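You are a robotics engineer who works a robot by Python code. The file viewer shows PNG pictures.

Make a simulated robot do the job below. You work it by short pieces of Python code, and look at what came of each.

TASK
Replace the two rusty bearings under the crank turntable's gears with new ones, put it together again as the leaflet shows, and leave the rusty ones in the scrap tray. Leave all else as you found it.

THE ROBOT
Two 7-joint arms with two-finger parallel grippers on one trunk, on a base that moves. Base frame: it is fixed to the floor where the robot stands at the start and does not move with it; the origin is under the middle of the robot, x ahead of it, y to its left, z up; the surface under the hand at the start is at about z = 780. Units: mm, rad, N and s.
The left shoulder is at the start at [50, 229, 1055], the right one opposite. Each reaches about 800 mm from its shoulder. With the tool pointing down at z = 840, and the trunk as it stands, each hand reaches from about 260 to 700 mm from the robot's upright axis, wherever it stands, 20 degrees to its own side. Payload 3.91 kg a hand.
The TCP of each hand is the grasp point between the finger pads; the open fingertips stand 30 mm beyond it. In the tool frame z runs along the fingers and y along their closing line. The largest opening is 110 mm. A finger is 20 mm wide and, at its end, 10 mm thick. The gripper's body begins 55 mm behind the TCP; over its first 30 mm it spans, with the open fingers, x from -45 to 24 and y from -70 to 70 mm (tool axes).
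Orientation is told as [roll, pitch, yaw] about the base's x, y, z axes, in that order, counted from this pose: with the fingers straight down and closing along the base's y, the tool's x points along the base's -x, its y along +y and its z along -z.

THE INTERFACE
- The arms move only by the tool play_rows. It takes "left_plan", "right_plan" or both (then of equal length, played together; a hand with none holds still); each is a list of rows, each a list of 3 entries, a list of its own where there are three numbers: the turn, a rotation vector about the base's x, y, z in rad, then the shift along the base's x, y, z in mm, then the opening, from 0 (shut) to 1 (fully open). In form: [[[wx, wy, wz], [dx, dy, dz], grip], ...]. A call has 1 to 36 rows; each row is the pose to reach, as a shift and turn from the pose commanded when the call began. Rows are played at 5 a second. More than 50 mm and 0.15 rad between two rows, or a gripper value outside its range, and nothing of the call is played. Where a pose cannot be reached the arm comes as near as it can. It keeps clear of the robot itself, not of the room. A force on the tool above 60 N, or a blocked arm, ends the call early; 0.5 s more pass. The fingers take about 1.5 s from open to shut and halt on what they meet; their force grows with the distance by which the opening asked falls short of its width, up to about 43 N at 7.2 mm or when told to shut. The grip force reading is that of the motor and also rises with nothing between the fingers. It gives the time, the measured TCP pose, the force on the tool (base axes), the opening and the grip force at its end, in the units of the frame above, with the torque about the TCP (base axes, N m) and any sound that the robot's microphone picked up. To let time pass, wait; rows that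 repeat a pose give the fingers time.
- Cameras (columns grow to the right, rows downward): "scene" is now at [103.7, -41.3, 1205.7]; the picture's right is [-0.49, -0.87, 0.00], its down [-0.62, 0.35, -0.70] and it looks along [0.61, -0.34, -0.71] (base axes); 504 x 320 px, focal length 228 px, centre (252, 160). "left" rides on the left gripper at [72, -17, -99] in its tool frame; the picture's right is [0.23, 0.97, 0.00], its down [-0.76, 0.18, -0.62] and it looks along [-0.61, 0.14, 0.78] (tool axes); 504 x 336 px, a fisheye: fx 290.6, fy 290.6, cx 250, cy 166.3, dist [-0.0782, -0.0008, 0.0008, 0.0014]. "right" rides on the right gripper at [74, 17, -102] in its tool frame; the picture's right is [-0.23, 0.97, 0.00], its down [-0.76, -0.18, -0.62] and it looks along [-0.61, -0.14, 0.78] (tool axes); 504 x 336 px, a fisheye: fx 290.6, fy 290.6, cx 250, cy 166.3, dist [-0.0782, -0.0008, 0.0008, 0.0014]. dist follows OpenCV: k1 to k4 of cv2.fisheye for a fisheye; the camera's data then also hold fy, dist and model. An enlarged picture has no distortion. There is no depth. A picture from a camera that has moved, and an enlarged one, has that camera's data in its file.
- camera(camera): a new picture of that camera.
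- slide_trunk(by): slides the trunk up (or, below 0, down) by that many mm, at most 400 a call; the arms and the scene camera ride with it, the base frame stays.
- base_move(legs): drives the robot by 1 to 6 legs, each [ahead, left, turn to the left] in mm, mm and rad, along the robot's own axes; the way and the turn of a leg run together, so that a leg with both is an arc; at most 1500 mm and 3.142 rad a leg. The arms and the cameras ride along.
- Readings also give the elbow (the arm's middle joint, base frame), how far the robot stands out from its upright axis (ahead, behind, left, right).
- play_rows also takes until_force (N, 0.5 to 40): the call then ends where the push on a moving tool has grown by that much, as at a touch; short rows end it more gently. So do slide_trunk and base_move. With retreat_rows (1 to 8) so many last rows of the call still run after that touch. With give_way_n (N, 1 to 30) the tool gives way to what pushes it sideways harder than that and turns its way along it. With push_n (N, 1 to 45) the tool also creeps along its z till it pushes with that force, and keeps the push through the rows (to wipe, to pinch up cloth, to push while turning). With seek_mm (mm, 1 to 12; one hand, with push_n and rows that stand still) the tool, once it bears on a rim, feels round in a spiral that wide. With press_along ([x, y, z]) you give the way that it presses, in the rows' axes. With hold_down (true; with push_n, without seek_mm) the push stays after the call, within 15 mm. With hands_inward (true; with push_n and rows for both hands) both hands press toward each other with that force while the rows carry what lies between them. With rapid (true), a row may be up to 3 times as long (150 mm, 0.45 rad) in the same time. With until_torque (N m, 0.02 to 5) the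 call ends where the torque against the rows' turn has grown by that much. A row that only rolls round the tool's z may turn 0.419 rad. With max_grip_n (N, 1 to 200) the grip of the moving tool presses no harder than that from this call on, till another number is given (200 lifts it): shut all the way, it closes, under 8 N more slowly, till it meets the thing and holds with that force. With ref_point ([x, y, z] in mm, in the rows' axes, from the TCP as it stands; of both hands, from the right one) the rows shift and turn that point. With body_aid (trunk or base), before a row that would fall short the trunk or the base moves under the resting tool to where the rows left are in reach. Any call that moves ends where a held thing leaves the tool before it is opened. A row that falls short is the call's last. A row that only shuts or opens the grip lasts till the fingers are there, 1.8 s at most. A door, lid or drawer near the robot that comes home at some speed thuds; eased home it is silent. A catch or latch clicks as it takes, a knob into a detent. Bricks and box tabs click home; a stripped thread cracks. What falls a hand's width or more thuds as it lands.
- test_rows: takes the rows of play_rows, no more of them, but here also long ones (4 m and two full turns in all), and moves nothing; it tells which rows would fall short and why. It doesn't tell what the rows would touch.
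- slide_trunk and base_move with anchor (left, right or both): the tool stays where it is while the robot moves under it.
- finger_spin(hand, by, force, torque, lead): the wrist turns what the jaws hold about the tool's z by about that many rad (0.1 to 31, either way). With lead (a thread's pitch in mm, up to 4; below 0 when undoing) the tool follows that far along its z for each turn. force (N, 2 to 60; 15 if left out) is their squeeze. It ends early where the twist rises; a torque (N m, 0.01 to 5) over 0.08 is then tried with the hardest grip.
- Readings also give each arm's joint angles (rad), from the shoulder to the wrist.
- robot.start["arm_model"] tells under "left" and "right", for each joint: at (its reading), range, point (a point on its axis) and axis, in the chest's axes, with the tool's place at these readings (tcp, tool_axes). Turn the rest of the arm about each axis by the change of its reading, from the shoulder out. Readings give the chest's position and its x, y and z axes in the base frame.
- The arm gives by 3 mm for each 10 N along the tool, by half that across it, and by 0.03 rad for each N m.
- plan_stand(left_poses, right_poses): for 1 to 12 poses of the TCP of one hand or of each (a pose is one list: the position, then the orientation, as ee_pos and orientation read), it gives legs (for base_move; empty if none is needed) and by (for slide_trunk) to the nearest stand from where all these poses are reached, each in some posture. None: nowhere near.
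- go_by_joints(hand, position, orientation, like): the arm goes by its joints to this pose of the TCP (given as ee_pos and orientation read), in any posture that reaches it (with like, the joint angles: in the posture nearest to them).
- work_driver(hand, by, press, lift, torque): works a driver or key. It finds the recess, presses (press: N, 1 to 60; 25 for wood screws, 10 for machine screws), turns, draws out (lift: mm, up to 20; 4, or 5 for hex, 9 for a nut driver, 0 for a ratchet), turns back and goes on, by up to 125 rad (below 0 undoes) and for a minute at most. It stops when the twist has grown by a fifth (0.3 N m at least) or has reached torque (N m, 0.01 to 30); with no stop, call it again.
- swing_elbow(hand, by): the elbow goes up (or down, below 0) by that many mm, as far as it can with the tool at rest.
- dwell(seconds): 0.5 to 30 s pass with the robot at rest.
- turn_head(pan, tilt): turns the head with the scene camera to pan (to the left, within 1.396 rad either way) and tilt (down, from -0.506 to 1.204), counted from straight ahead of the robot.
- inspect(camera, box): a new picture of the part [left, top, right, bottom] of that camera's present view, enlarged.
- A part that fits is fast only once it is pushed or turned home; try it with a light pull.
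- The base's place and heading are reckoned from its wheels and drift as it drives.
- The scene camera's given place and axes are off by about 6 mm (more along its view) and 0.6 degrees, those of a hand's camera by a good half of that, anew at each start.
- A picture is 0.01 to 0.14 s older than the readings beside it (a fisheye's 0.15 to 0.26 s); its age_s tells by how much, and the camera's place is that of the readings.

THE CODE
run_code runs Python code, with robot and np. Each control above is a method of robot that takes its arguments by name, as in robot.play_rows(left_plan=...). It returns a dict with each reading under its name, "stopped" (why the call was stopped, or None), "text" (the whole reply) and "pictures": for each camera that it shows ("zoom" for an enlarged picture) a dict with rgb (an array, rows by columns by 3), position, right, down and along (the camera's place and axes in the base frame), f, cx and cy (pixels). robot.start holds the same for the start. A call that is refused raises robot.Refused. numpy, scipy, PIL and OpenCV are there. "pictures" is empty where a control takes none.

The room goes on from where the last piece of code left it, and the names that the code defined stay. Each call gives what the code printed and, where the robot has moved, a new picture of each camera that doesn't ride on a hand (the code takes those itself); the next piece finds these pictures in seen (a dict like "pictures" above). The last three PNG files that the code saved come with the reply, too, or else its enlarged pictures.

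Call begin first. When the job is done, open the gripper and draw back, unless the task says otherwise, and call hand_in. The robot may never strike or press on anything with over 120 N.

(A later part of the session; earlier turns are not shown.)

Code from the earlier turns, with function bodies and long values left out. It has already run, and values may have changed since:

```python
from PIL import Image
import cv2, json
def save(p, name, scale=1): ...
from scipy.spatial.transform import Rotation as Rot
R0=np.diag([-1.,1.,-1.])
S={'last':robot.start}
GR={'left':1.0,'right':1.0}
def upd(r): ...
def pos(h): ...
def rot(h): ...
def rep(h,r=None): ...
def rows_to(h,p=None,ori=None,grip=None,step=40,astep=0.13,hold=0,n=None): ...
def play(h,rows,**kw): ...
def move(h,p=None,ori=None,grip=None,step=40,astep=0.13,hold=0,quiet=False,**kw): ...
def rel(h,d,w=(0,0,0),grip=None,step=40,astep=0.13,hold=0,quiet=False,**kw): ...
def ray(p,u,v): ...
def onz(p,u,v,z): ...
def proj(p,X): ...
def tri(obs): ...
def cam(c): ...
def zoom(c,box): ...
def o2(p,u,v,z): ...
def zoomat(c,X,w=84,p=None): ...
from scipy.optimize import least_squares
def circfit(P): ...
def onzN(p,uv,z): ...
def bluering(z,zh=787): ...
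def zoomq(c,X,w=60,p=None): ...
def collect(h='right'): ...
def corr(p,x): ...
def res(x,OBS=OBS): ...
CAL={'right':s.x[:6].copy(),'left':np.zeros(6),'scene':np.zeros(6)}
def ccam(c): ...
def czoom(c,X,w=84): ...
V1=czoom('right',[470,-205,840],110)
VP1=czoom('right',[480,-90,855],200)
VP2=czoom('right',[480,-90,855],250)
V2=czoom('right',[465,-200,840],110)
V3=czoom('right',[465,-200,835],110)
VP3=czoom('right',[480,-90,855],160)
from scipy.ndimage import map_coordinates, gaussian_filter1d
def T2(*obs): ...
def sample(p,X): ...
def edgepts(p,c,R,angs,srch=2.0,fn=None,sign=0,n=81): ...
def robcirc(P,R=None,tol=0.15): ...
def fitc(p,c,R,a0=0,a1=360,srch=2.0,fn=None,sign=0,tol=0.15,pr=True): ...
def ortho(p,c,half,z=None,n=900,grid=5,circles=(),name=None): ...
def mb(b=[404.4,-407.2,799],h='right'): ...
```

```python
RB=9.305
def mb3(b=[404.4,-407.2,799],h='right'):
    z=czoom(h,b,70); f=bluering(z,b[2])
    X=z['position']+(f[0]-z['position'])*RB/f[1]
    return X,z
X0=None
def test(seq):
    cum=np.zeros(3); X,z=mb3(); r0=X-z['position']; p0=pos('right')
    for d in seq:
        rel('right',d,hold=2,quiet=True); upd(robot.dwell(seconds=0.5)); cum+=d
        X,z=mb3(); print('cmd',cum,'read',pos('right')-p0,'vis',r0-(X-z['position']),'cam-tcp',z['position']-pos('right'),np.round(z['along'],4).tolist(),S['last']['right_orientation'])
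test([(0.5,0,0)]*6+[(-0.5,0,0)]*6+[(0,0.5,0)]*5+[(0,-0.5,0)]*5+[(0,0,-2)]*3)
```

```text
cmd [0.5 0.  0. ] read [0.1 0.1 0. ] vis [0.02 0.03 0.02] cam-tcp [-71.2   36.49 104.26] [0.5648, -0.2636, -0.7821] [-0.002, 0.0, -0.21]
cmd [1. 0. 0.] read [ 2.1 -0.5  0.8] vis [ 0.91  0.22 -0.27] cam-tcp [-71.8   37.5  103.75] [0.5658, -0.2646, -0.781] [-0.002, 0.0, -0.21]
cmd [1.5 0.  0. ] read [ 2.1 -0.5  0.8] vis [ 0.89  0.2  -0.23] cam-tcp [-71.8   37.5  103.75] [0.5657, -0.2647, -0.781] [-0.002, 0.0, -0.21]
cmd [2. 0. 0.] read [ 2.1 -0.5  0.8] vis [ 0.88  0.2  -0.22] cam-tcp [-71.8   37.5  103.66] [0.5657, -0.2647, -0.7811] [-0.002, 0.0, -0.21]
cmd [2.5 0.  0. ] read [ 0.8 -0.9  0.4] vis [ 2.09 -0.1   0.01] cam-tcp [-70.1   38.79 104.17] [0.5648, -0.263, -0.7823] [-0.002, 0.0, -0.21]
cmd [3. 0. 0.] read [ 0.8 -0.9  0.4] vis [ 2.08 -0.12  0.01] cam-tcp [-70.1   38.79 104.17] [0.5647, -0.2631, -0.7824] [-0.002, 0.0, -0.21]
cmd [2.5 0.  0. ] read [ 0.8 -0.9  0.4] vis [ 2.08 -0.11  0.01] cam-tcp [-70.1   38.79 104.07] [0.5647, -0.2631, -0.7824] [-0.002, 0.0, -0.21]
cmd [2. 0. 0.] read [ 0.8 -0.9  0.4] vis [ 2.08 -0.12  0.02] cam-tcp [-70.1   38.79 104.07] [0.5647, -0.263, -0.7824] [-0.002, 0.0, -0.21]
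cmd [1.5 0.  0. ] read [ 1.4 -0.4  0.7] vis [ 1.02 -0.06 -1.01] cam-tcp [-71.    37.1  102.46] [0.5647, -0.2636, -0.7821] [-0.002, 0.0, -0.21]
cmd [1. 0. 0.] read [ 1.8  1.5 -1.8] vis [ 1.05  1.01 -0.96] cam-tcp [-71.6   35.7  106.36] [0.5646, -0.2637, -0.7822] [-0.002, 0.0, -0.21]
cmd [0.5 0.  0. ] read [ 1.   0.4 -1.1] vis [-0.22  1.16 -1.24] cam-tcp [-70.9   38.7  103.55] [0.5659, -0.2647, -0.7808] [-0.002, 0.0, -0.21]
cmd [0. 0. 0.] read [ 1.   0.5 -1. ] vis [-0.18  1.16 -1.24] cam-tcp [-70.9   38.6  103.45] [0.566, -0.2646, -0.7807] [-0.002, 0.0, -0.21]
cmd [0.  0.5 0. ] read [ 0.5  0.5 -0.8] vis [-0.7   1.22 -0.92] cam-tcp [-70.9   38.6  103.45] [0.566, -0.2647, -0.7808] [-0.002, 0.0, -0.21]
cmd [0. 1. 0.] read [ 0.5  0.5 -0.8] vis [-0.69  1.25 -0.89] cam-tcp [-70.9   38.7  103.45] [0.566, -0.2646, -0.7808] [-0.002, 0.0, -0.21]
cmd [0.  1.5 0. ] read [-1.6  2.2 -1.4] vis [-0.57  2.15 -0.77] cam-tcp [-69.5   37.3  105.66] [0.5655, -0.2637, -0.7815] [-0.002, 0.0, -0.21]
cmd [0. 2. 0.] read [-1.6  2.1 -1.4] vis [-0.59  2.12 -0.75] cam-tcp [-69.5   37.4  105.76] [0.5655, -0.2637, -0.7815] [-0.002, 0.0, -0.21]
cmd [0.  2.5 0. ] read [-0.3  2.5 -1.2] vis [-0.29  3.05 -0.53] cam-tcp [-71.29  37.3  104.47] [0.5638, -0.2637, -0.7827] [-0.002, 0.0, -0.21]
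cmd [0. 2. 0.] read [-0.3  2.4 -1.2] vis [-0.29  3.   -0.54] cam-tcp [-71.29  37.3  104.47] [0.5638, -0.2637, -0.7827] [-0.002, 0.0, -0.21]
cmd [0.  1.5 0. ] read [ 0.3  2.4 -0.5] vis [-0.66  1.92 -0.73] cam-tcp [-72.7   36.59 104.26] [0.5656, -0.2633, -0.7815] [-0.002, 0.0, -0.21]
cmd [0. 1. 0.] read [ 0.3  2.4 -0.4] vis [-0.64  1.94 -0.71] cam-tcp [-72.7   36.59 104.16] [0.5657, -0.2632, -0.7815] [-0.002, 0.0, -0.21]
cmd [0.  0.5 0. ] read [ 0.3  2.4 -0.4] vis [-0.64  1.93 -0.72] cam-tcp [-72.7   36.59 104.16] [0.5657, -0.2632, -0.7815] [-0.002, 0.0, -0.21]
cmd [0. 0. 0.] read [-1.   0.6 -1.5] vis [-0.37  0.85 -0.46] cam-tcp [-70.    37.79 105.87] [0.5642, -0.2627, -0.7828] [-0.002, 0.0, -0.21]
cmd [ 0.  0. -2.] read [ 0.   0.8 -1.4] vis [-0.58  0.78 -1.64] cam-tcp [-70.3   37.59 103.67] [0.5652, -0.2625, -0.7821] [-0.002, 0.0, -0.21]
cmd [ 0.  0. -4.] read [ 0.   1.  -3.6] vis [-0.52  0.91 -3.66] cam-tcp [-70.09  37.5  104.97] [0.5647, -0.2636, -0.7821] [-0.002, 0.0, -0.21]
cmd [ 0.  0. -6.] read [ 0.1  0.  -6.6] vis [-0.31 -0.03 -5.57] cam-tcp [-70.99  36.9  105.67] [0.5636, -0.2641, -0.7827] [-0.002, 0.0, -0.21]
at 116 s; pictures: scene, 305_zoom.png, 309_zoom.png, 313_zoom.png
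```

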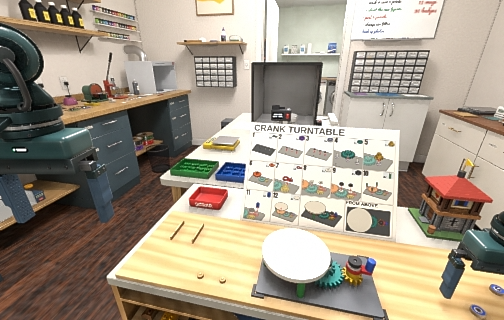

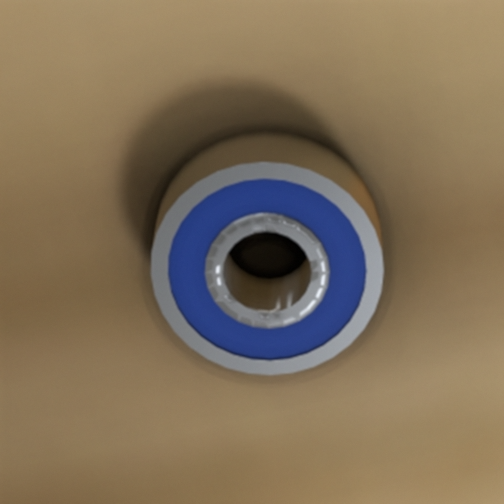

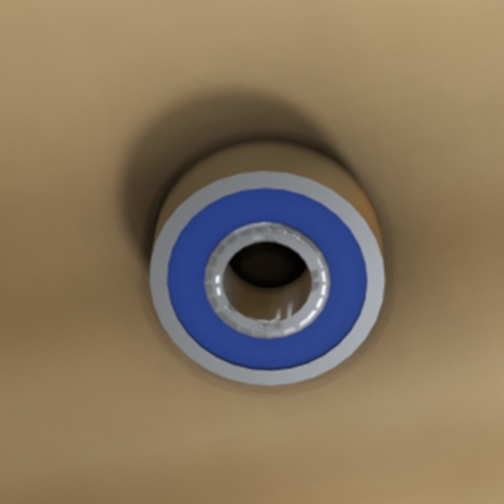

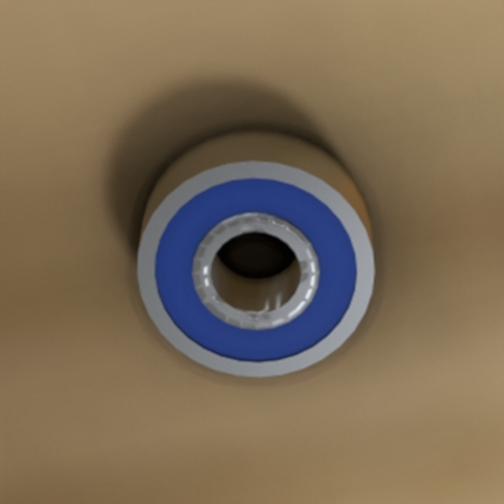

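```python
move('right',[420,-430,860],[0,0,0.2],hold=2,quiet=True)
SP=[]
for k in range(11):
    if k: rel('right',(0,0,0),(0,0,-0.5),astep=0.25,hold=2,quiet=True)
    upd(robot.dwell(seconds=0.5))
    for i,b in enumerate([[404.4,-407.2,799],[448.5,-485.2,799]]):
        try:
            X,z=mb3(b); A=np.stack([z['right'],z['down'],z['along']],1)
            SP.append((k,i,A.T@(X-z['position']),rot('right'),pos('right'),z['position'],A))
            print(k,i,SP[-1][2],X,S['last']['right_orientation'],S['last']['right_joint angles'])
        except Exception as e: print(k,i,'none')
```

```text
0 0 [ 18.71 -53.16 169.61] [ 405.19 -407.73  798.86] [-0.001, 0.003, 0.194] [1.419, 1.351, -1.332, 1.752, -1.585, 1.669, -2.937]
0 1 [-58.05 -16.96 198.52] [ 449.31 -485.78  798.81] [-0.001, 0.003, 0.194] [1.419, 1.351, -1.332, 1.752, -1.585, 1.669, -2.937]
1 0 [  8.81 -59.2  163.84] [ 404.34 -407.62  800.34] [0.0, 0.002, -0.304] [1.403, 1.351, -1.311, 1.752, -1.588, 1.672, -2.443]
1 1 [-36.71   0.98 212.88] [ 448.73 -485.9   799.34] [0.0, 0.002, -0.304] [1.403, 1.351, -1.311, 1.752, -1.588, 1.672, -2.443]
2 0 [ -4.52 -60.4  161.95] [ 404.36 -407.15  800.96] [0.001, 0.003, -0.798] [1.386, 1.349, -1.293, 1.754, -1.592, 1.674, -1.943]
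2 1 [ -7.83   9.17 219.55] [ 448.55 -485.97  799.06] [0.001, 0.003, -0.798] [1.386, 1.349, -1.293, 1.754, -1.592, 1.674, -1.943]
3 0 [-16.42 -57.79 163.56] [ 404.28 -406.63  799.73] [-0.002, 0.002, -1.302] [1.368, 1.349, -1.274, 1.752, -1.595, 1.677, -1.445]
3 1 [ 23.77   4.35 215.3 ] [ 448.3  -485.45  797.72] [-0.002, 0.002, -1.302] [1.368, 1.349, -1.274, 1.752, -1.595, 1.677, -1.445]
4 0 [-25.42 -50.47 169.94] [ 405.33 -407.45  800.48] [-0.003, 0.002, -1.802] [1.405, 1.351, -1.321, 1.752, -1.588, 1.665, -0.944]
4 1 [ 48.21 -10.92 203.28] [ 448.98 -486.11  798.69] [-0.003, 0.002, -1.802] [1.405, 1.351, -1.321, 1.752, -1.588, 1.665, -0.944]
5 0 [-28.93 -40.78 177.96] [ 404.43 -406.54  800.24] [-0.003, 0.003, -2.305] [1.388, 1.351, -1.3, 1.752, -1.59, 1.669, -0.443]
5 1 none
6 0 [-25.   -30.85 186.26] [ 403.89 -407.26  799.87] [-0.005, 0.002, -2.803] [1.37, 1.351, -1.281, 1.756, -1.592, 1.67, 0.059]
6 1 [ 57.47 -57.89 164.96] [ 447.61 -485.2   799.35] [-0.005, 0.002, -2.803] [1.37, 1.351, -1.281, 1.756, -1.592, 1.67, 0.059]
7 0 [-16.53 -22.84 192.85] [ 405.12 -407.21  798.91] [-0.004, 0.002, 2.981] [1.354, 1.349, -1.262, 1.752, -1.595, 1.67, 0.555]
7 1 [ 39.25 -77.25 149.25] [ 448.95 -485.    798.66] [-0.004, 0.002, 2.981] [1.354, 1.349, -1.262, 1.752, -1.595, 1.67, 0.555]
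8 0 [ -4.39 -20.24 195.55] [ 404.69 -407.56  799.3 ] [-0.005, 0.0, 2.481] [1.346, 1.351, -1.264, 1.756, -1.6, 1.66, 1.058]
8 1 none
9 0 [  8.24 -21.93 194.34] [ 404.72 -406.98  798.84] [-0.005, -0.001, 1.985] [1.328, 1.351, -1.244, 1.758, -1.606, 1.663, 1.555]
9 1 none
10 0 [ 18.48 -28.39 188.99] [ 404.74 -407.37  799.02] [-0.004, -0.002, 1.481] [1.312, 1.349, -1.225, 1.759, -1.611, 1.667, 2.059]
10 1 [-47.28 -75.77 150.96] [ 448.5  -485.48  799.43] [-0.004, -0.002, 1.481] [1.312, 1.349, -1.225, 1.759, -1.611, 1.667, 2.059]
at 133 s; pictures: scene, 374_zoom.png, 378_zoom.png, 380_zoom.png
```

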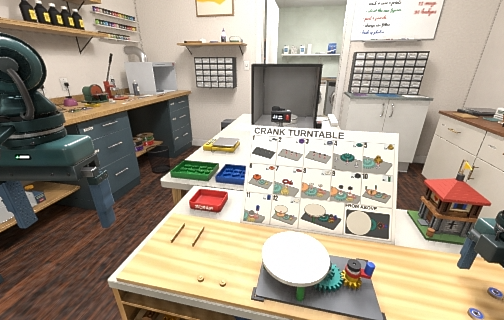

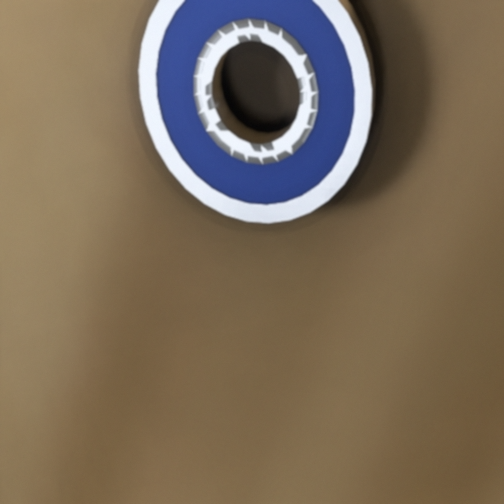

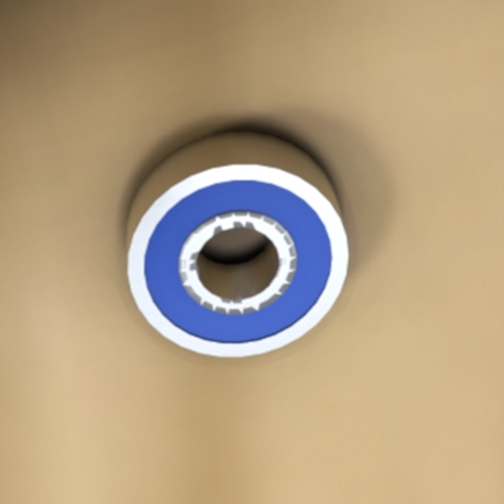

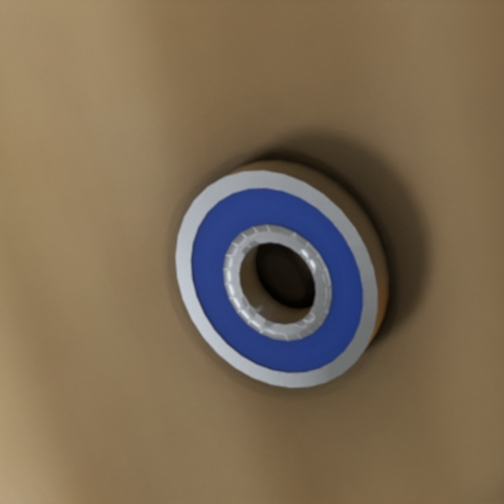

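```python
def Rt(r): return r.as_matrix()@R0
As=[Rt(s_[3]).T@s_[6] for s_ in SP]; ts=[Rt(s_[3]).T@(s_[5]-s_[4]) for s_ in SP]
A0=Rot.from_matrix(np.array(As)).mean().as_matrix(); t0=np.mean(ts,0); print(np.round(A0,4).tolist(),t0,np.std(ts,0))
def res2(x):
    A=A0@Rot.from_rotvec(x[:3]).as_matrix(); t=t0+np.r_[x[3:5],0]; out=[]
    for k,i,Xc,r,tp,cp,AA in SP:
        if (k,i)==(10,1): continue
        out+=list(Rt(r)@(A@Xc+t)-x[5+3*i:8+3*i])
    out+=list(x[:3]*100)
    return np.array(out)
s2=least_squares(res2,np.zeros(11)); print(np.round(s2.x,4).tolist()); print(res2(s2.x)[:-3].reshape(-1,3).T)
print(np.mean([s_[4] for s_ in SP],0))
EXT={'right':(A0@Rot.from_rotvec(s2.x[:3]).as_matrix(), t0+np.r_[s2.x[3:5],0])}
rel('right',(0,0,40),(0,0,2.3),astep=0.15,quiet=True); rel('right',(0,0,0),(0,0,2.29),astep=0.3,hold=1)
```

```text
[[-0.2204, -0.7625, -0.6083], [0.9754, -0.172, -0.1378], [0.0005, -0.6237, 0.7816]] [  77.58   20.4  -104.21] [1.15 1.01 0.82]
[-0.0073, 0.0026, 0.0021, 1.0195, -0.4964, -15.0429, 21.7913, -60.0849, 28.8512, -56.6039, -60.6625]
[[-0.13  0.12 -0.06  0.3  -0.35  0.19 -0.03 -0.01  0.17 -0.19  0.42  0.33  0.19 -0.52 -0.59 -0.06  0.08  0.14]
 [-0.19  0.17  0.1   0.13 -0.45 -0.75  0.64  0.13  0.35 -0.    0.44 -0.59 -0.12 -0.17  0.43 -0.07  0.11 -0.16]
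 [-0.9  -0.23 -0.22 -0.13  0.5  -0.18  0.85  0.22  0.5  -0.04  0.35  0.17  0.12  0.05  0.25 -0.38 -0.5  -0.41]]
[ 418.71 -429.92  860.32]
right t 138.4 pos [419.7, -429.3, 898.3] ori [0.0, -0.003, -0.211] F [0.0, 1.4, -0.8] T [0.02, -0.03, 0.03] open 110.2 gf 0.1 stop None
at 138 s; pictures: scene
```

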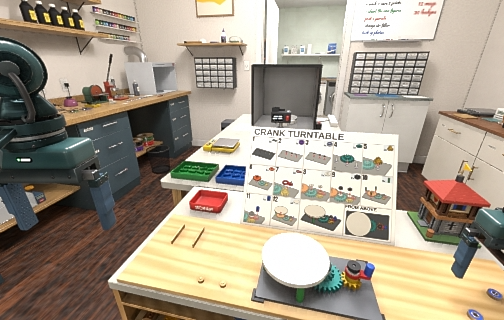

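```python
def tcam(h,p,T=None):
    # picture with the fixed camera-to-tool transform; T = TCP position to use (None: best reading estimate)
    A,t=EXT[h]; R=Rt(rot(h)); q=dict(p)
    q['right'],q['down'],q['along']=(R@A).T
    if T is None: T=0.5*(pos(h)+(corr(p,CAL[h])['position']-R@t))
    q['position']=np.array(T,float)+R@t; q['tcp']=np.array(T,float); q['R']=R
    return q
def rawzoom(h,X,w,T=None):
    p=tcam(h,cam(h),T); H,W=p['rgb'].shape[:2]
    u,v=proj(p,X)[0]
    l=int(round(np.clip(u-w/2,0,W-w))); t=int(round(np.clip(v-w/2,0,H-w)))
    return tcam(h,zoom(h,[l,t,l+w,t+w]),p['tcp'])
def draw(p,lines,name,sc=2):
    im=cv2.resize(np.ascontiguousarray(p['rgb']),None,fx=sc,fy=sc,interpolation=cv2.INTER_CUBIC)
    for L in lines:
        uv=(proj(p,L)+0.5)*sc-0.5
        cv2.polylines(im,[np.round(uv*16).astype(np.int32)],False,(255,0,255),1,cv2.LINE_AA,4)
    Image.fromarray(im).save(name)
def circ(c,R,n=60):
    a=np.linspace(0,2*np.pi,n+1); return np.c_[c[0]+R*np.cos(a),c[1]+R*np.sin(a),np.full(n+1,c[2])]
def grip(h,mm,hold=0,**kw):
    return play(h,[[(0,0,0),(0,0,0),mm/110]]*(1+hold),**kw)
grip('right',24,1); rep('right')
z=rawzoom('right',pos('right')+[0,0,-25],110)
o=S['last']['right_opening']/2
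L=[z['tcp']+np.array([[10,s_*o,0],[10,s_*o,30],[-10,s_*o,30],[-10,s_*o,0]])@z['R'].T for s_ in (1,-1)]
draw(z,L,'a.png')
```

```text
right t 139.9 pos [419.7, -429.2, 898.2] ori [0.0, -0.003, -0.211] F [0.0, 0.9, 0.8] T [-0.01, 0.0, 0.04] open 23.7 gf 0.1 stop None
at 140 s; pictures: scene, a.png
```

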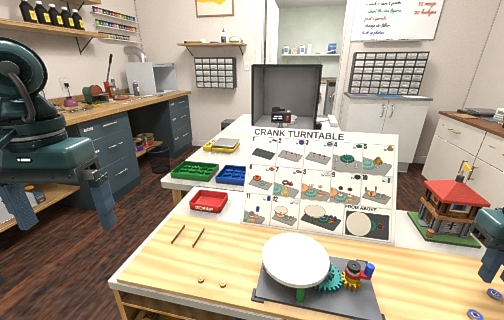

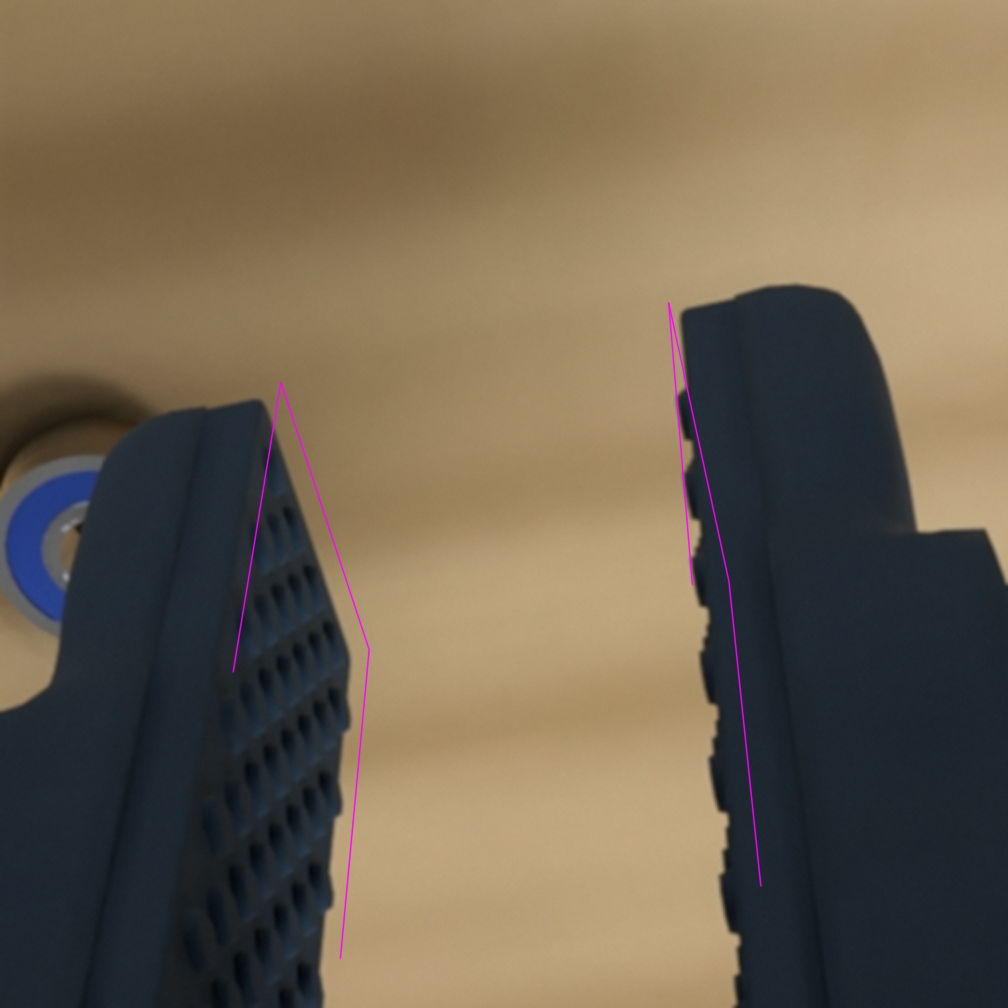

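```python
move('right',[380,-380,1000],[0,0,-0.21],grip=1.0)
r=upd(robot.base_move(legs=[[50,115,0]])); print(r['text'])
r=upd(robot.turn_head(pan=-0.35,tilt=0.75))
```

```text
right t 141.2 pos [374.8, -379.4, 1001.4] ori [-0.003, -0.001, -0.215] F [-0.2, 1.0, -0.6] T [-0.01, -0.01, 0.02] open 110.0 gf 0.0 stop None
time: 143.1
left_ee_pos: [450.5, 394.1, 1029.9]
left_orientation: [-0.004, 0.0, 0.003]
left_ft_force: [-0.9, -0.3, 0.0]
left_wrist_torque: [-0.01, 0.0, -0.02]
left_opening: 110.0
left_grasp_force: 0.0
left_joint angles: [2.433, 0.986, -2.047, 1.848, -1.07, 1.705, -2.354]
left_elbow: [228.5, 592.5, 1168.6]
right_ee_pos: [426.7, -264.3, 1003.0]
right_orientation: [-0.001, -0.001, -0.215]
right_ft_force: [-0.5, 0.1, 0.0]
right_wrist_torque: [-0.03, 0.0, -0.01]
right_opening: 110.0
right_grasp_force: 0.1
right_joint angles: [1.784, 1.306, -1.295, 1.88, -1.356, 2.011, -2.295]
right_elbow: [193.9, -407.0, 1062.0]
trunk travel left (down, up): [-255.0, 248.0]
robot x, y, heading: [46.6, 112.5, 0.001]
stands out: [448.0, 295.0, 549.0, 587.0]
chest position: [50.4, 114.9, 1034.5]
chest axes: [[1.0, 0.0002, 0.0], [-0.0002, 1.0, -0.0002], [0.0, 0.0002, 1.0]]
head pan, tilt: [0.0, 0.4]
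at 144 s; pictures: scene
```

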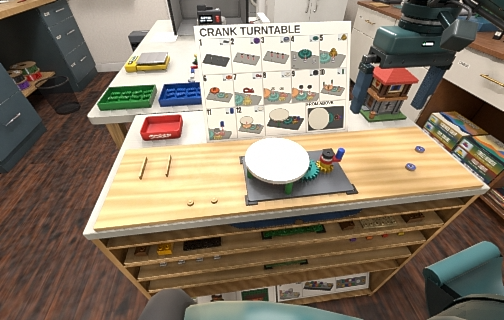

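```python
def go(h,p,ori=None,grip=None,quiet=True,**kw):
    r=move(h,p,ori,grip,hold=1,quiet=quiet,**kw)
    if r['stopped'] is None: upd(robot.dwell(seconds=0.5))
    return r
YAW=-0.21
go('right',[466,-199,915],[0,0,YAW]); rep('right')
N1=rawzoom('right',[466,-199,845],90)
PL1=rawzoom('right',[486,-86,856],230)
go('right',[470,-86,950],[0,0,YAW]); rep('right')
PL2=rawzoom('right',[486,-86,856],230)
N2=rawzoom('right',[466,-199,845],90)
go('right',[490,60,940],[0,0,0.2]); rep('right')
PL3=rawzoom('right',[486,-86,856],230)
PG1=rawzoom('right',[470,85,800],140); save(PG1,'a.png',2)
RA1=rawzoom('right',[605,170,800],140); save(RA1,'b.png',2)
save(N1,'c.png',2)
```

```text
right t 146.1 pos [466.6, -199.4, 916.4] ori [-0.001, -0.001, -0.215] F [0.6, 1.1, 0.9] T [-0.01, 0.03, -0.01] open 110.0 gf 0.1 stop None
right t 147.7 pos [471.6, -85.0, 948.5] ori [-0.003, 0.001, -0.206] F [-0.1, 0.5, -0.1] T [0.0, 0.04, -0.01] open 110.0 gf 0.1 stop None
right t 149.5 pos [488.7, 57.8, 939.6] ori [0.004, 0.001, 0.201] F [-0.1, 0.2, 0.5] T [0.0, 0.04, -0.02] open 110.0 gf 0.1 stop None
at 149 s; pictures: scene, a.png, b.png, c.png
```

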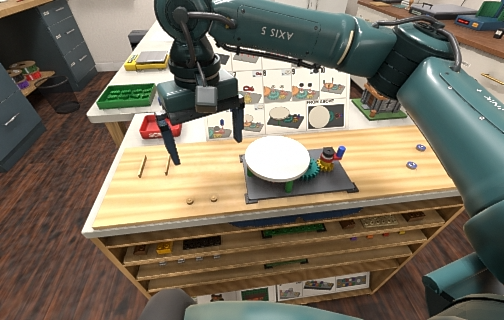

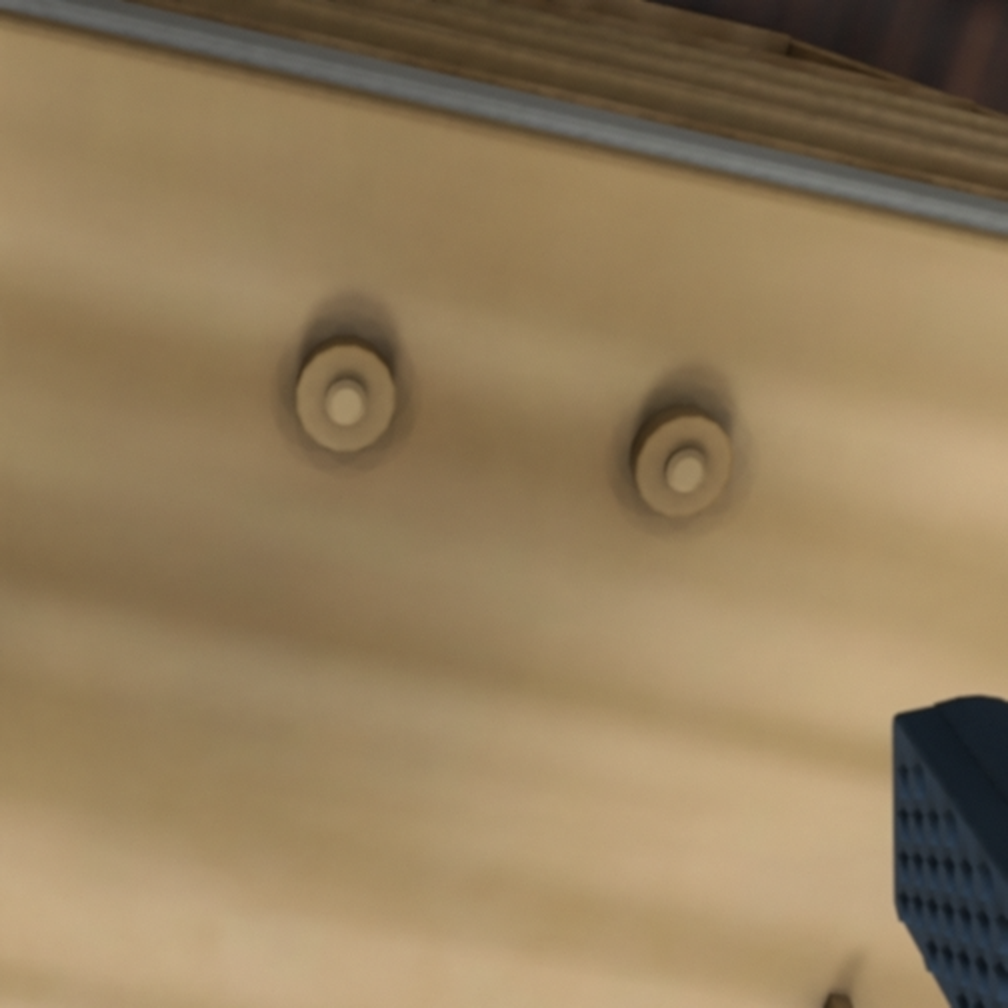

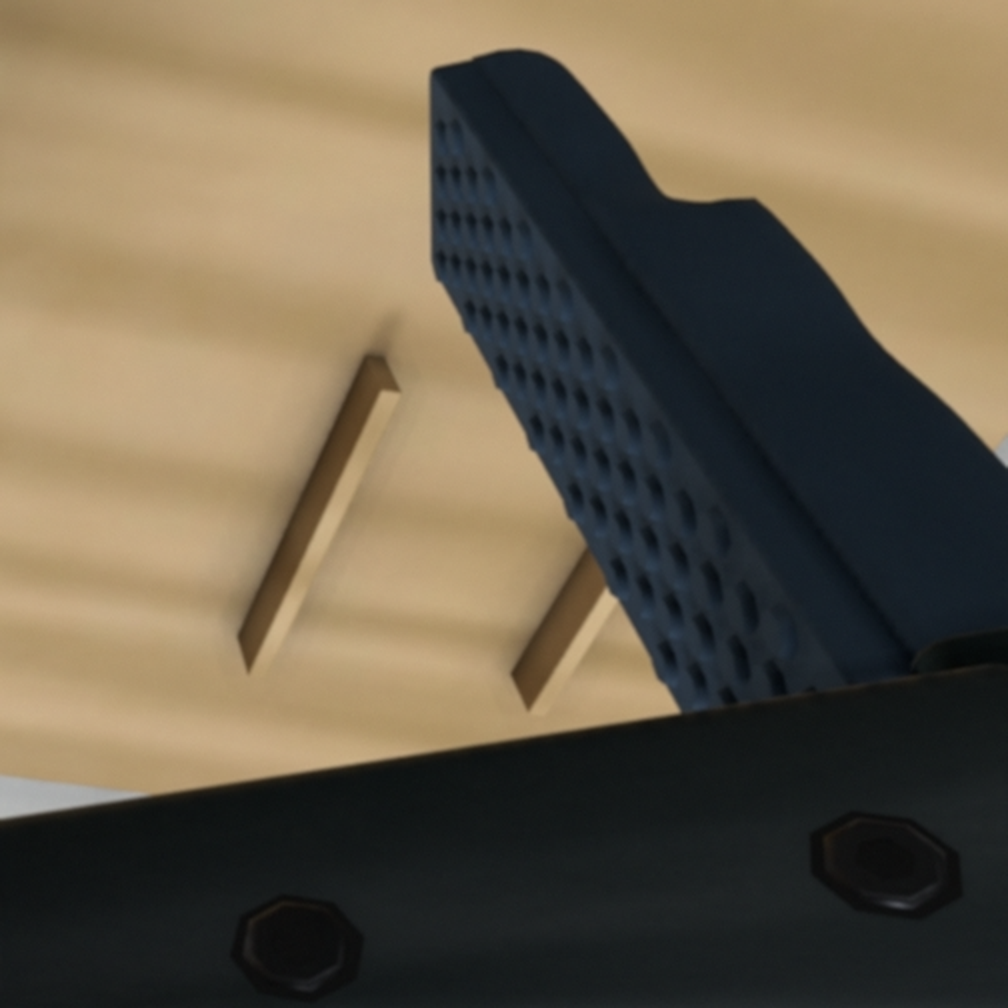

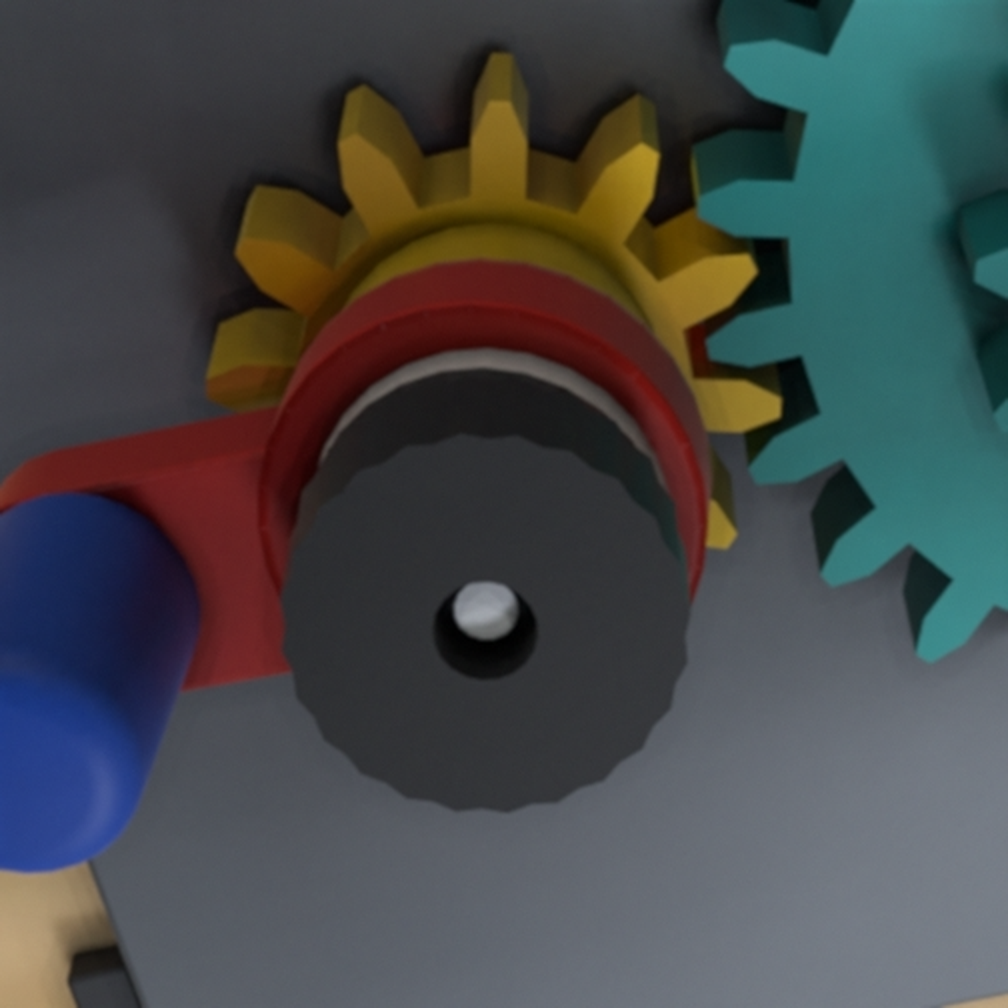

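```python
ZB=792
print('pegs',o2(PG1,346,400,800),o2(PG1,683,467,800), o2(PG1,346,404,803),o2(PG1,685,472,803))
print('peg dia',np.linalg.norm(o2(PG1,297,400,800)-o2(PG1,395,400,800)),np.linalg.norm(o2(PG1,323,400,802)-o2(PG1,368,400,802)))
print('rail base',o2(RA1,366,354,ZB),o2(RA1,237,636,ZB),o2(RA1,511,677,ZB))
for z in (804,807,810): print(z,o2(RA1,381,390,z),o2(RA1,400,391,z),o2(RA1,249,674,z),o2(RA1,529,711,z))
for z in (853,856,859):
    for p,a0,a1 in ((PL1,-90,90),(PL2,-100,100),(PL3,-100,60)):
        try: fitc(p,[487,-85,z],69,a0,a1,srch=8,fn=lambda s:s[:,2],sign=-1,tol=0.3)
        except Exception as e: print(e)
for z in (852,853,854):
    print(z,o2(N1,485,629,z), np.linalg.norm(o2(N1,283,629,z)-o2(N1,689,629,z)))
save(N2,'a.png',2); save(PL3,'b.png',2)
```

```text
pegs [469.48  66.75 800.  ] [479.62 115.2  800.  ] [469.24  66.69 803.  ] [479.43 114.91 803.  ]
peg dia 13.75969512842102 6.266590025982984
rail base [576.05 155.48 792.  ] [644.88 141.09 792.  ] [658.28 200.54 792.  ]
804 [575.66 155.   804.  ] [575.96 158.37 804.  ] [644.11 141.09 804.  ] [656.25 199.91 804.  ]
807 [573.57 153.85 807.  ] [573.86 157.17 807.  ] [641.17 140.11 807.  ] [653.16 198.2  807.  ]
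810 [571.48 152.69 810.  ] [571.77 155.97 810.  ] [638.23 139.13 810.  ] [650.07 196.48 810.  ]
circle [492.62 -85.06] z 853 R 70.35 e 0.131 66 / 90
circle [492.83 -85.94] z 853 R 70.42 e 0.075 98 / 100
circle [494.37 -89.11] z 853 R 68.22 e 0.133 45 / 80
circle [490.93 -86.41] z 856 R 69.06 e 0.128 65 / 90
circle [491.46 -85.39] z 856 R 69.35 e 0.075 99 / 100
circle [493.13 -85.25] z 856 R 68.62 e 0.163 43 / 80
circle [489.2  -87.79] z 859 R 67.78 e 0.116 69 / 90
circle [490.03 -84.85] z 859 R 68.31 e 0.074 98 / 100
circle [491.28 -82.17] z 859 R 68.23 e 0.119 47 / 80
852 [ 468.12 -201.23  852.  ] 25.56110829079455
853 [ 467.69 -201.    853.  ] 25.40957716121766
854 [ 467.25 -200.76  854.  ] 25.25804603164079
at 149 s; pictures: a.png, b.png
```

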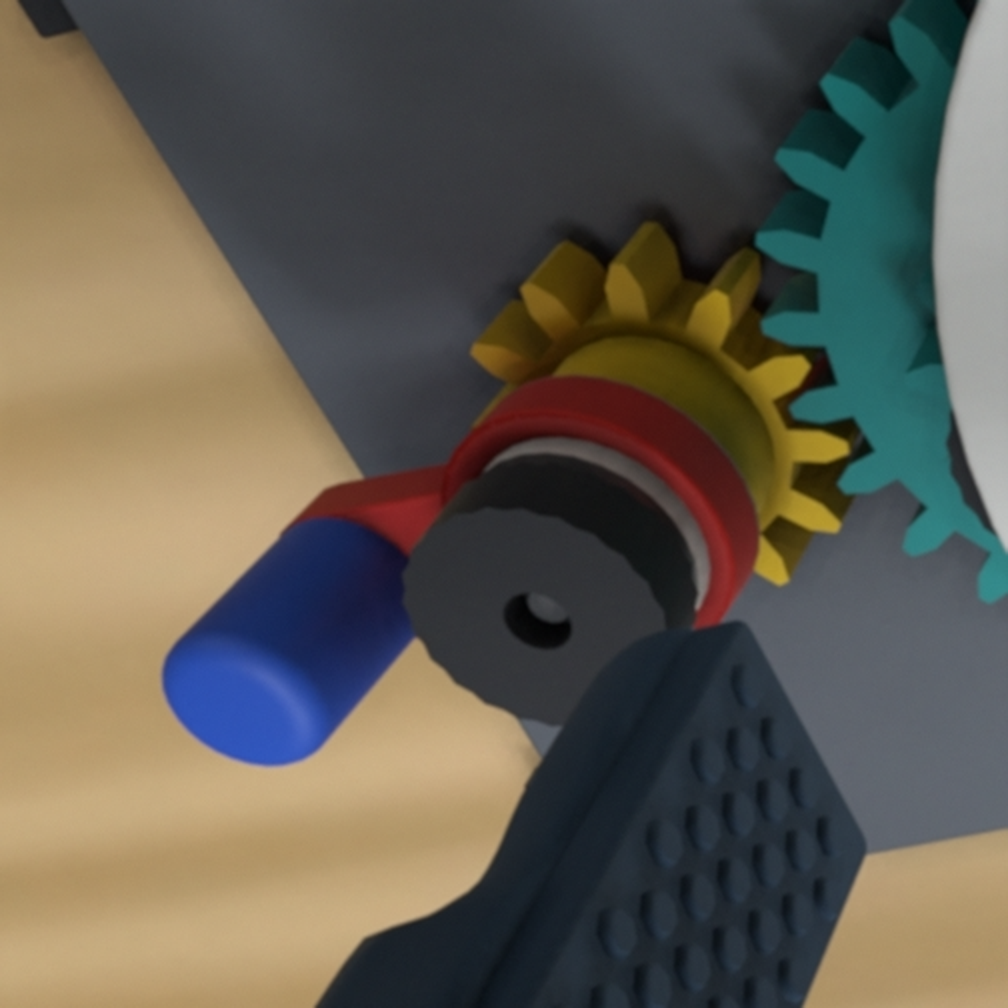

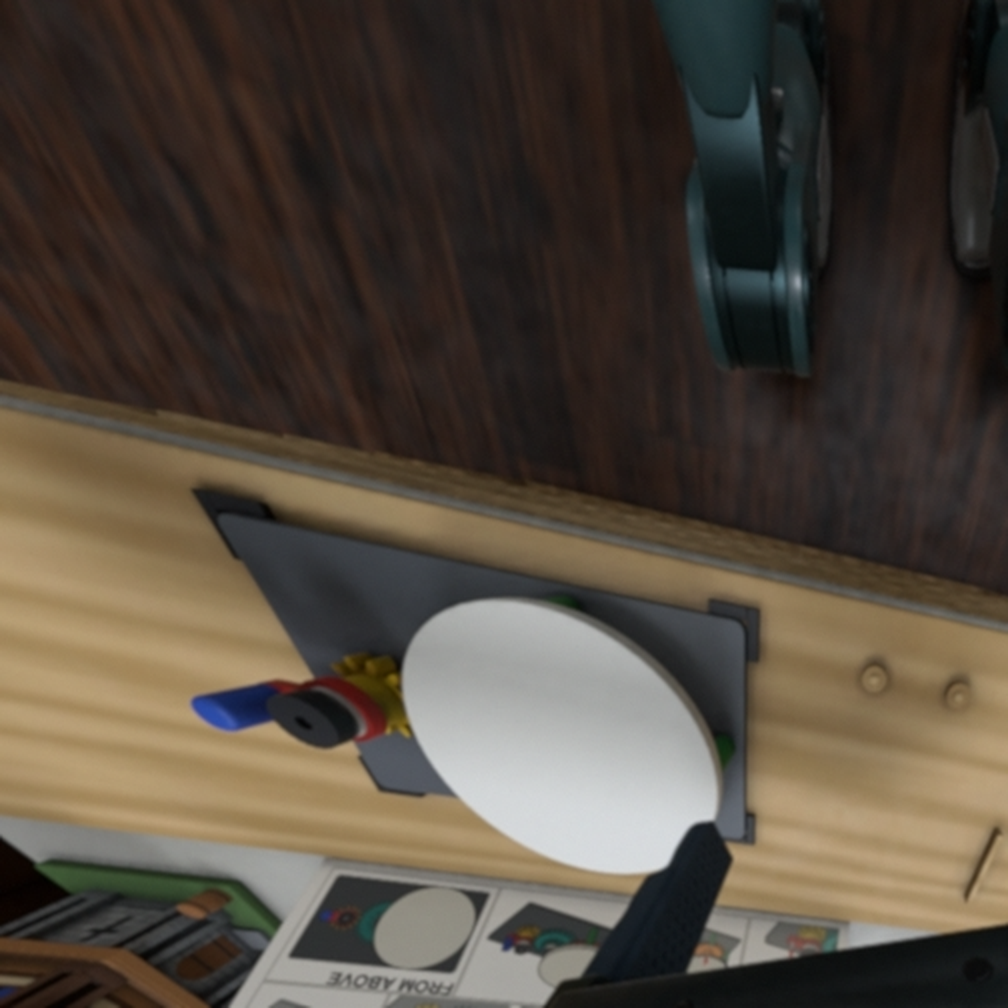

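```python
U=np.array([np.cos(-0.206),np.sin(-0.206),0]); V=np.array([-U[1],U[0],0])
O=np.array([492,-85.7,0.]); RAIL=np.array([616.7,179.5,0.])
def spin(h,ang,**kw):
    n=int(np.ceil(abs(ang)/0.3)); return rel(h,(0,0,0),(0,0,ang),astep=0.3,hold=1,**kw)
go('right',O-110*V+[0,0,960],[0,0,-0.206],grip=50/110)
spin('right',-2.356,quiet=True); spin('right',-2.356); print(S['last']['right_joint angles'])
go('left',[500,200,980],[0,0,-0.206+0.3],grip=50/110)
spin('left',2.206,quiet=True); spin('left',2.206); print(S['last']['left_joint angles'])
print(S['last']['text'])
```

```text
right t 155.9 pos [468.0, -192.8, 959.9] ori [-0.004, 0.0, 1.359] F [-0.4, 0.0, 0.3] T [-0.03, -0.01, 0.05] open 50.4 gf 0.0 stop None
[1.869, 1.115, -1.541, 1.871, -1.356, 1.812, 2.566]
left t 162.2 pos [501.0, 201.6, 982.2] ori [0.0, 0.001, -1.775] F [0.3, -0.5, 0.6] T [-0.01, -0.02, 0.0] open 50.1 gf 0.2 stop None
[2.393, 0.321, -2.227, 1.63, -0.787, 1.293, 2.293]
time: 162.2
left_ee_pos: [501.0, 201.6, 982.2]
left_orientation: [0.0, 0.001, -1.775]
left_ft_force: [0.3, -0.5, 0.6]
left_wrist_torque: [-0.01, -0.02, 0.0]
left_opening: 50.1
left_grasp_force: 0.2
left_joint angles: [2.393, 0.321, -2.227, 1.63, -0.787, 1.293, 2.293]
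left_elbow: [313.9, 428.4, 1239.3]
right_ee_pos: [468.0, -192.9, 959.8]
right_orientation: [-0.003, 0.0, 1.362]
right_ft_force: [-0.6, 0.1, 0.1]
right_wrist_torque: [0.0, 0.02, -0.01]
right_opening: 50.4
right_grasp_force: 0.1
right_joint angles: [1.868, 1.115, -1.543, 1.871, -1.358, 1.81, 2.562]
right_elbow: [246.7, -384.8, 1071.7]
left joints allow a turn about the tool's z of: [5.585, -0.873]
trunk travel left (down, up): [-249.0, 254.0]
robot x, y, heading: [46.8, 112.9, 0.001]
stands out: [509.0, 295.0, 382.0, 562.0]
chest position: [49.6, 114.3, 1027.8]
chest axes: [[1.0, 0.0002, 0.0001], [-0.0002, 1.0, 0.0001], [-0.0001, -0.0001, 1.0]]
head pan, tilt: [-0.349, 0.75]
at 162 s; pictures: scene
```

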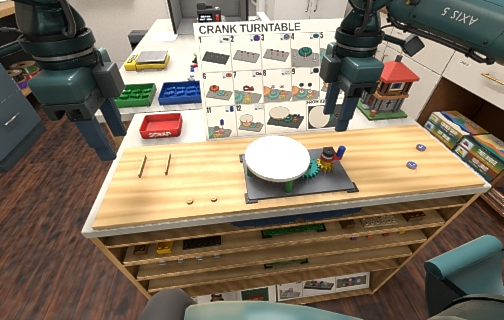

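```python
def both(pl,pr,ol=None,orr=None,step=35,hold=1,gl=None,gr=None,n=None):
    if n is None:
        n=max(len(rows_to('left',pl,ol,step=step)[0]),len(rows_to('right',pr,orr,step=step)[0]))
    L,_=rows_to('left',pl,ol,gl,n=n,hold=hold); R,_=rows_to('right',pr,orr,gr,n=n,hold=hold)
    return L,R
def fl(rows): return [[[float(x) for x in a],[float(x) for x in b],float(c)] for a,b,c in rows]
def play2(L,R,**kw):
    r=upd(robot.play_rows(left_plan=fl(L),right_plan=fl(R),**kw)); GR['left']=L[-1][2]; GR['right']=R[-1][2]; rep('left'); rep('right'); return r
Z=np.array([0,0,1.])
wp=[O+869*Z,O+905*Z,(O+RAIL)/2+905*Z,RAIL+905*Z,RAIL+828*Z]
L=[[(0,0,0),w+76*V-pos('left'),GR['left']] for w in wp]; R=[[(0,0,0),w-76*V-pos('right'),GR['right']] for w in wp]
print(robot.test_rows(left_plan=fl(L),right_plan=fl(R))['text'])
```

```text
every row is in reach
at 162 s; pictures: scene
```

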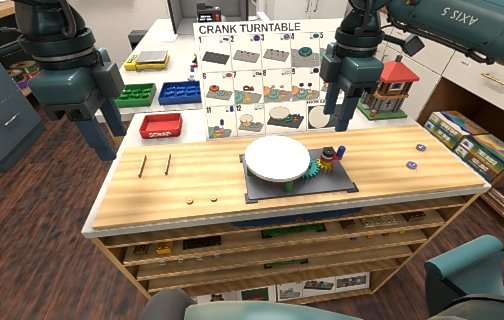

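```python
OL=[0,0,-0.206-np.pi/2]; OR=[0,0,-0.206+np.pi/2]
play2(*both(O+80*V+925*Z,O-80*V+925*Z,OL,OR)); print(S['last']['left_joint angles'],S['last']['right_joint angles'],S['last']['right_elbow'],S['last']['left_elbow'])
for f in (0.5,1.0):
    c=O+(RAIL-O)*f
    r=play2(*both(c+80*V+915*Z,c-80*V+915*Z,OL,OR,step=20)); print(S['last']['left_joint angles'],S['last']['right_joint angles'],S['last']['right_elbow'],S['last']['left_elbow'])
print(r['text'])
save(cam('left'),'a.png',2); save(cam('right'),'b.png',2)
```

```text
left t 164.3 pos [507.6, -7.9, 923.4] ori [0.0, 0.0, -1.776] F [0.4, -0.4, -0.5] T [0.0, 0.02, 0.01] open 50.1 gf 0.1 stop None
right t 164.3 pos [475.9, -164.0, 924.9] ori [-0.003, 0.002, 1.362] F [-0.5, -0.3, -0.5] T [-0.03, 0.03, -0.02] open 50.4 gf 0.1 stop None
[2.129, -0.276, -2.128, 1.07, -0.728, 1.314, 2.429] [1.796, 1.058, -1.567, 1.901, -1.403, 1.723, 2.635] [265.0, -373.4, 1067.6] [356.8, 241.9, 1175.0]
left t 166.5 pos [570.6, 126.4, 914.0] ori [0.0, 0.0, -1.778] F [0.1, 0.1, 0.3] T [0.0, 0.02, -0.02] open 50.1 gf 0.0 stop None
right t 166.5 pos [538.9, -30.9, 915.4] ori [0.006, -0.002, 1.371] F [0.2, -0.2, -0.1] T [0.02, -0.05, -0.01] open 50.4 gf 0.0 stop None
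[2.098, 0.049, -2.192, 1.213, -0.841, 1.29, 2.246] [1.752, 0.602, -1.581, 1.6, -1.414, 1.658, 2.777] [364.9, -273.7, 1077.7] [375.1, 344.2, 1174.8]
left t 168.6 pos [632.5, 257.1, 917.9] ori [-0.002, 0.0, -1.778] F [-0.2, 0.2, 0.0] T [-0.01, 0.02, -0.01] open 50.1 gf 0.1 stop None
right t 168.6 pos [600.0, 103.0, 915.8] ori [0.001, 0.002, 1.361] F [0.0, 0.1, -0.5] T [0.01, 0.02, 0.02] open 50.4 gf 0.1 stop None
[2.019, 0.272, -2.199, 1.068, -0.944, 1.391, 1.96] [1.744, 0.105, -1.609, 1.031, -1.414, 1.644, 2.71] [408.6, -125.6, 1079.4] [377.8, 409.3, 1148.1]
time: 168.6
left_ee_pos: [632.5, 257.1, 917.9]
left_orientation: [-0.002, 0.0, -1.778]
left_ft_force: [-0.2, 0.2, 0.0]
left_wrist_torque: [-0.01, 0.02, -0.01]
left_opening: 50.1
left_grasp_force: 0.1
left_joint angles: [2.019, 0.272, -2.199, 1.068, -0.944, 1.391, 1.96]
left_elbow: [377.8, 409.3, 1148.1]
right_ee_pos: [600.0, 103.0, 915.8]
right_orientation: [0.001, 0.002, 1.361]
right_ft_force: [0.0, 0.1, -0.5]
right_wrist_torque: [0.01, 0.02, 0.02]
right_opening: 50.4
right_grasp_force: 0.1
right_joint angles: [1.744, 0.105, -1.609, 1.031, -1.414, 1.644, 2.71]
right_elbow: [408.6, -125.6, 1079.4]
left joints allow a turn about the tool's z of: [5.061, -1.047]
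right joints allow a turn about the tool's z of: [0.349, -5.585]
trunk travel left (down, up): [-249.0, 254.0]
robot x, y, heading: [46.8, 112.8, 0.001]
stands out: [643.0, 295.0, 371.0, 305.0]
chest position: [49.6, 114.2, 1027.6]
chest axes: [[1.0, 0.0001, 0.0], [-0.0001, 1.0, 0.0002], [0.0, -0.0002, 1.0]]
head pan, tilt: [-0.349, 0.75]
at 169 s; pictures: scene, a.png, b.png
```

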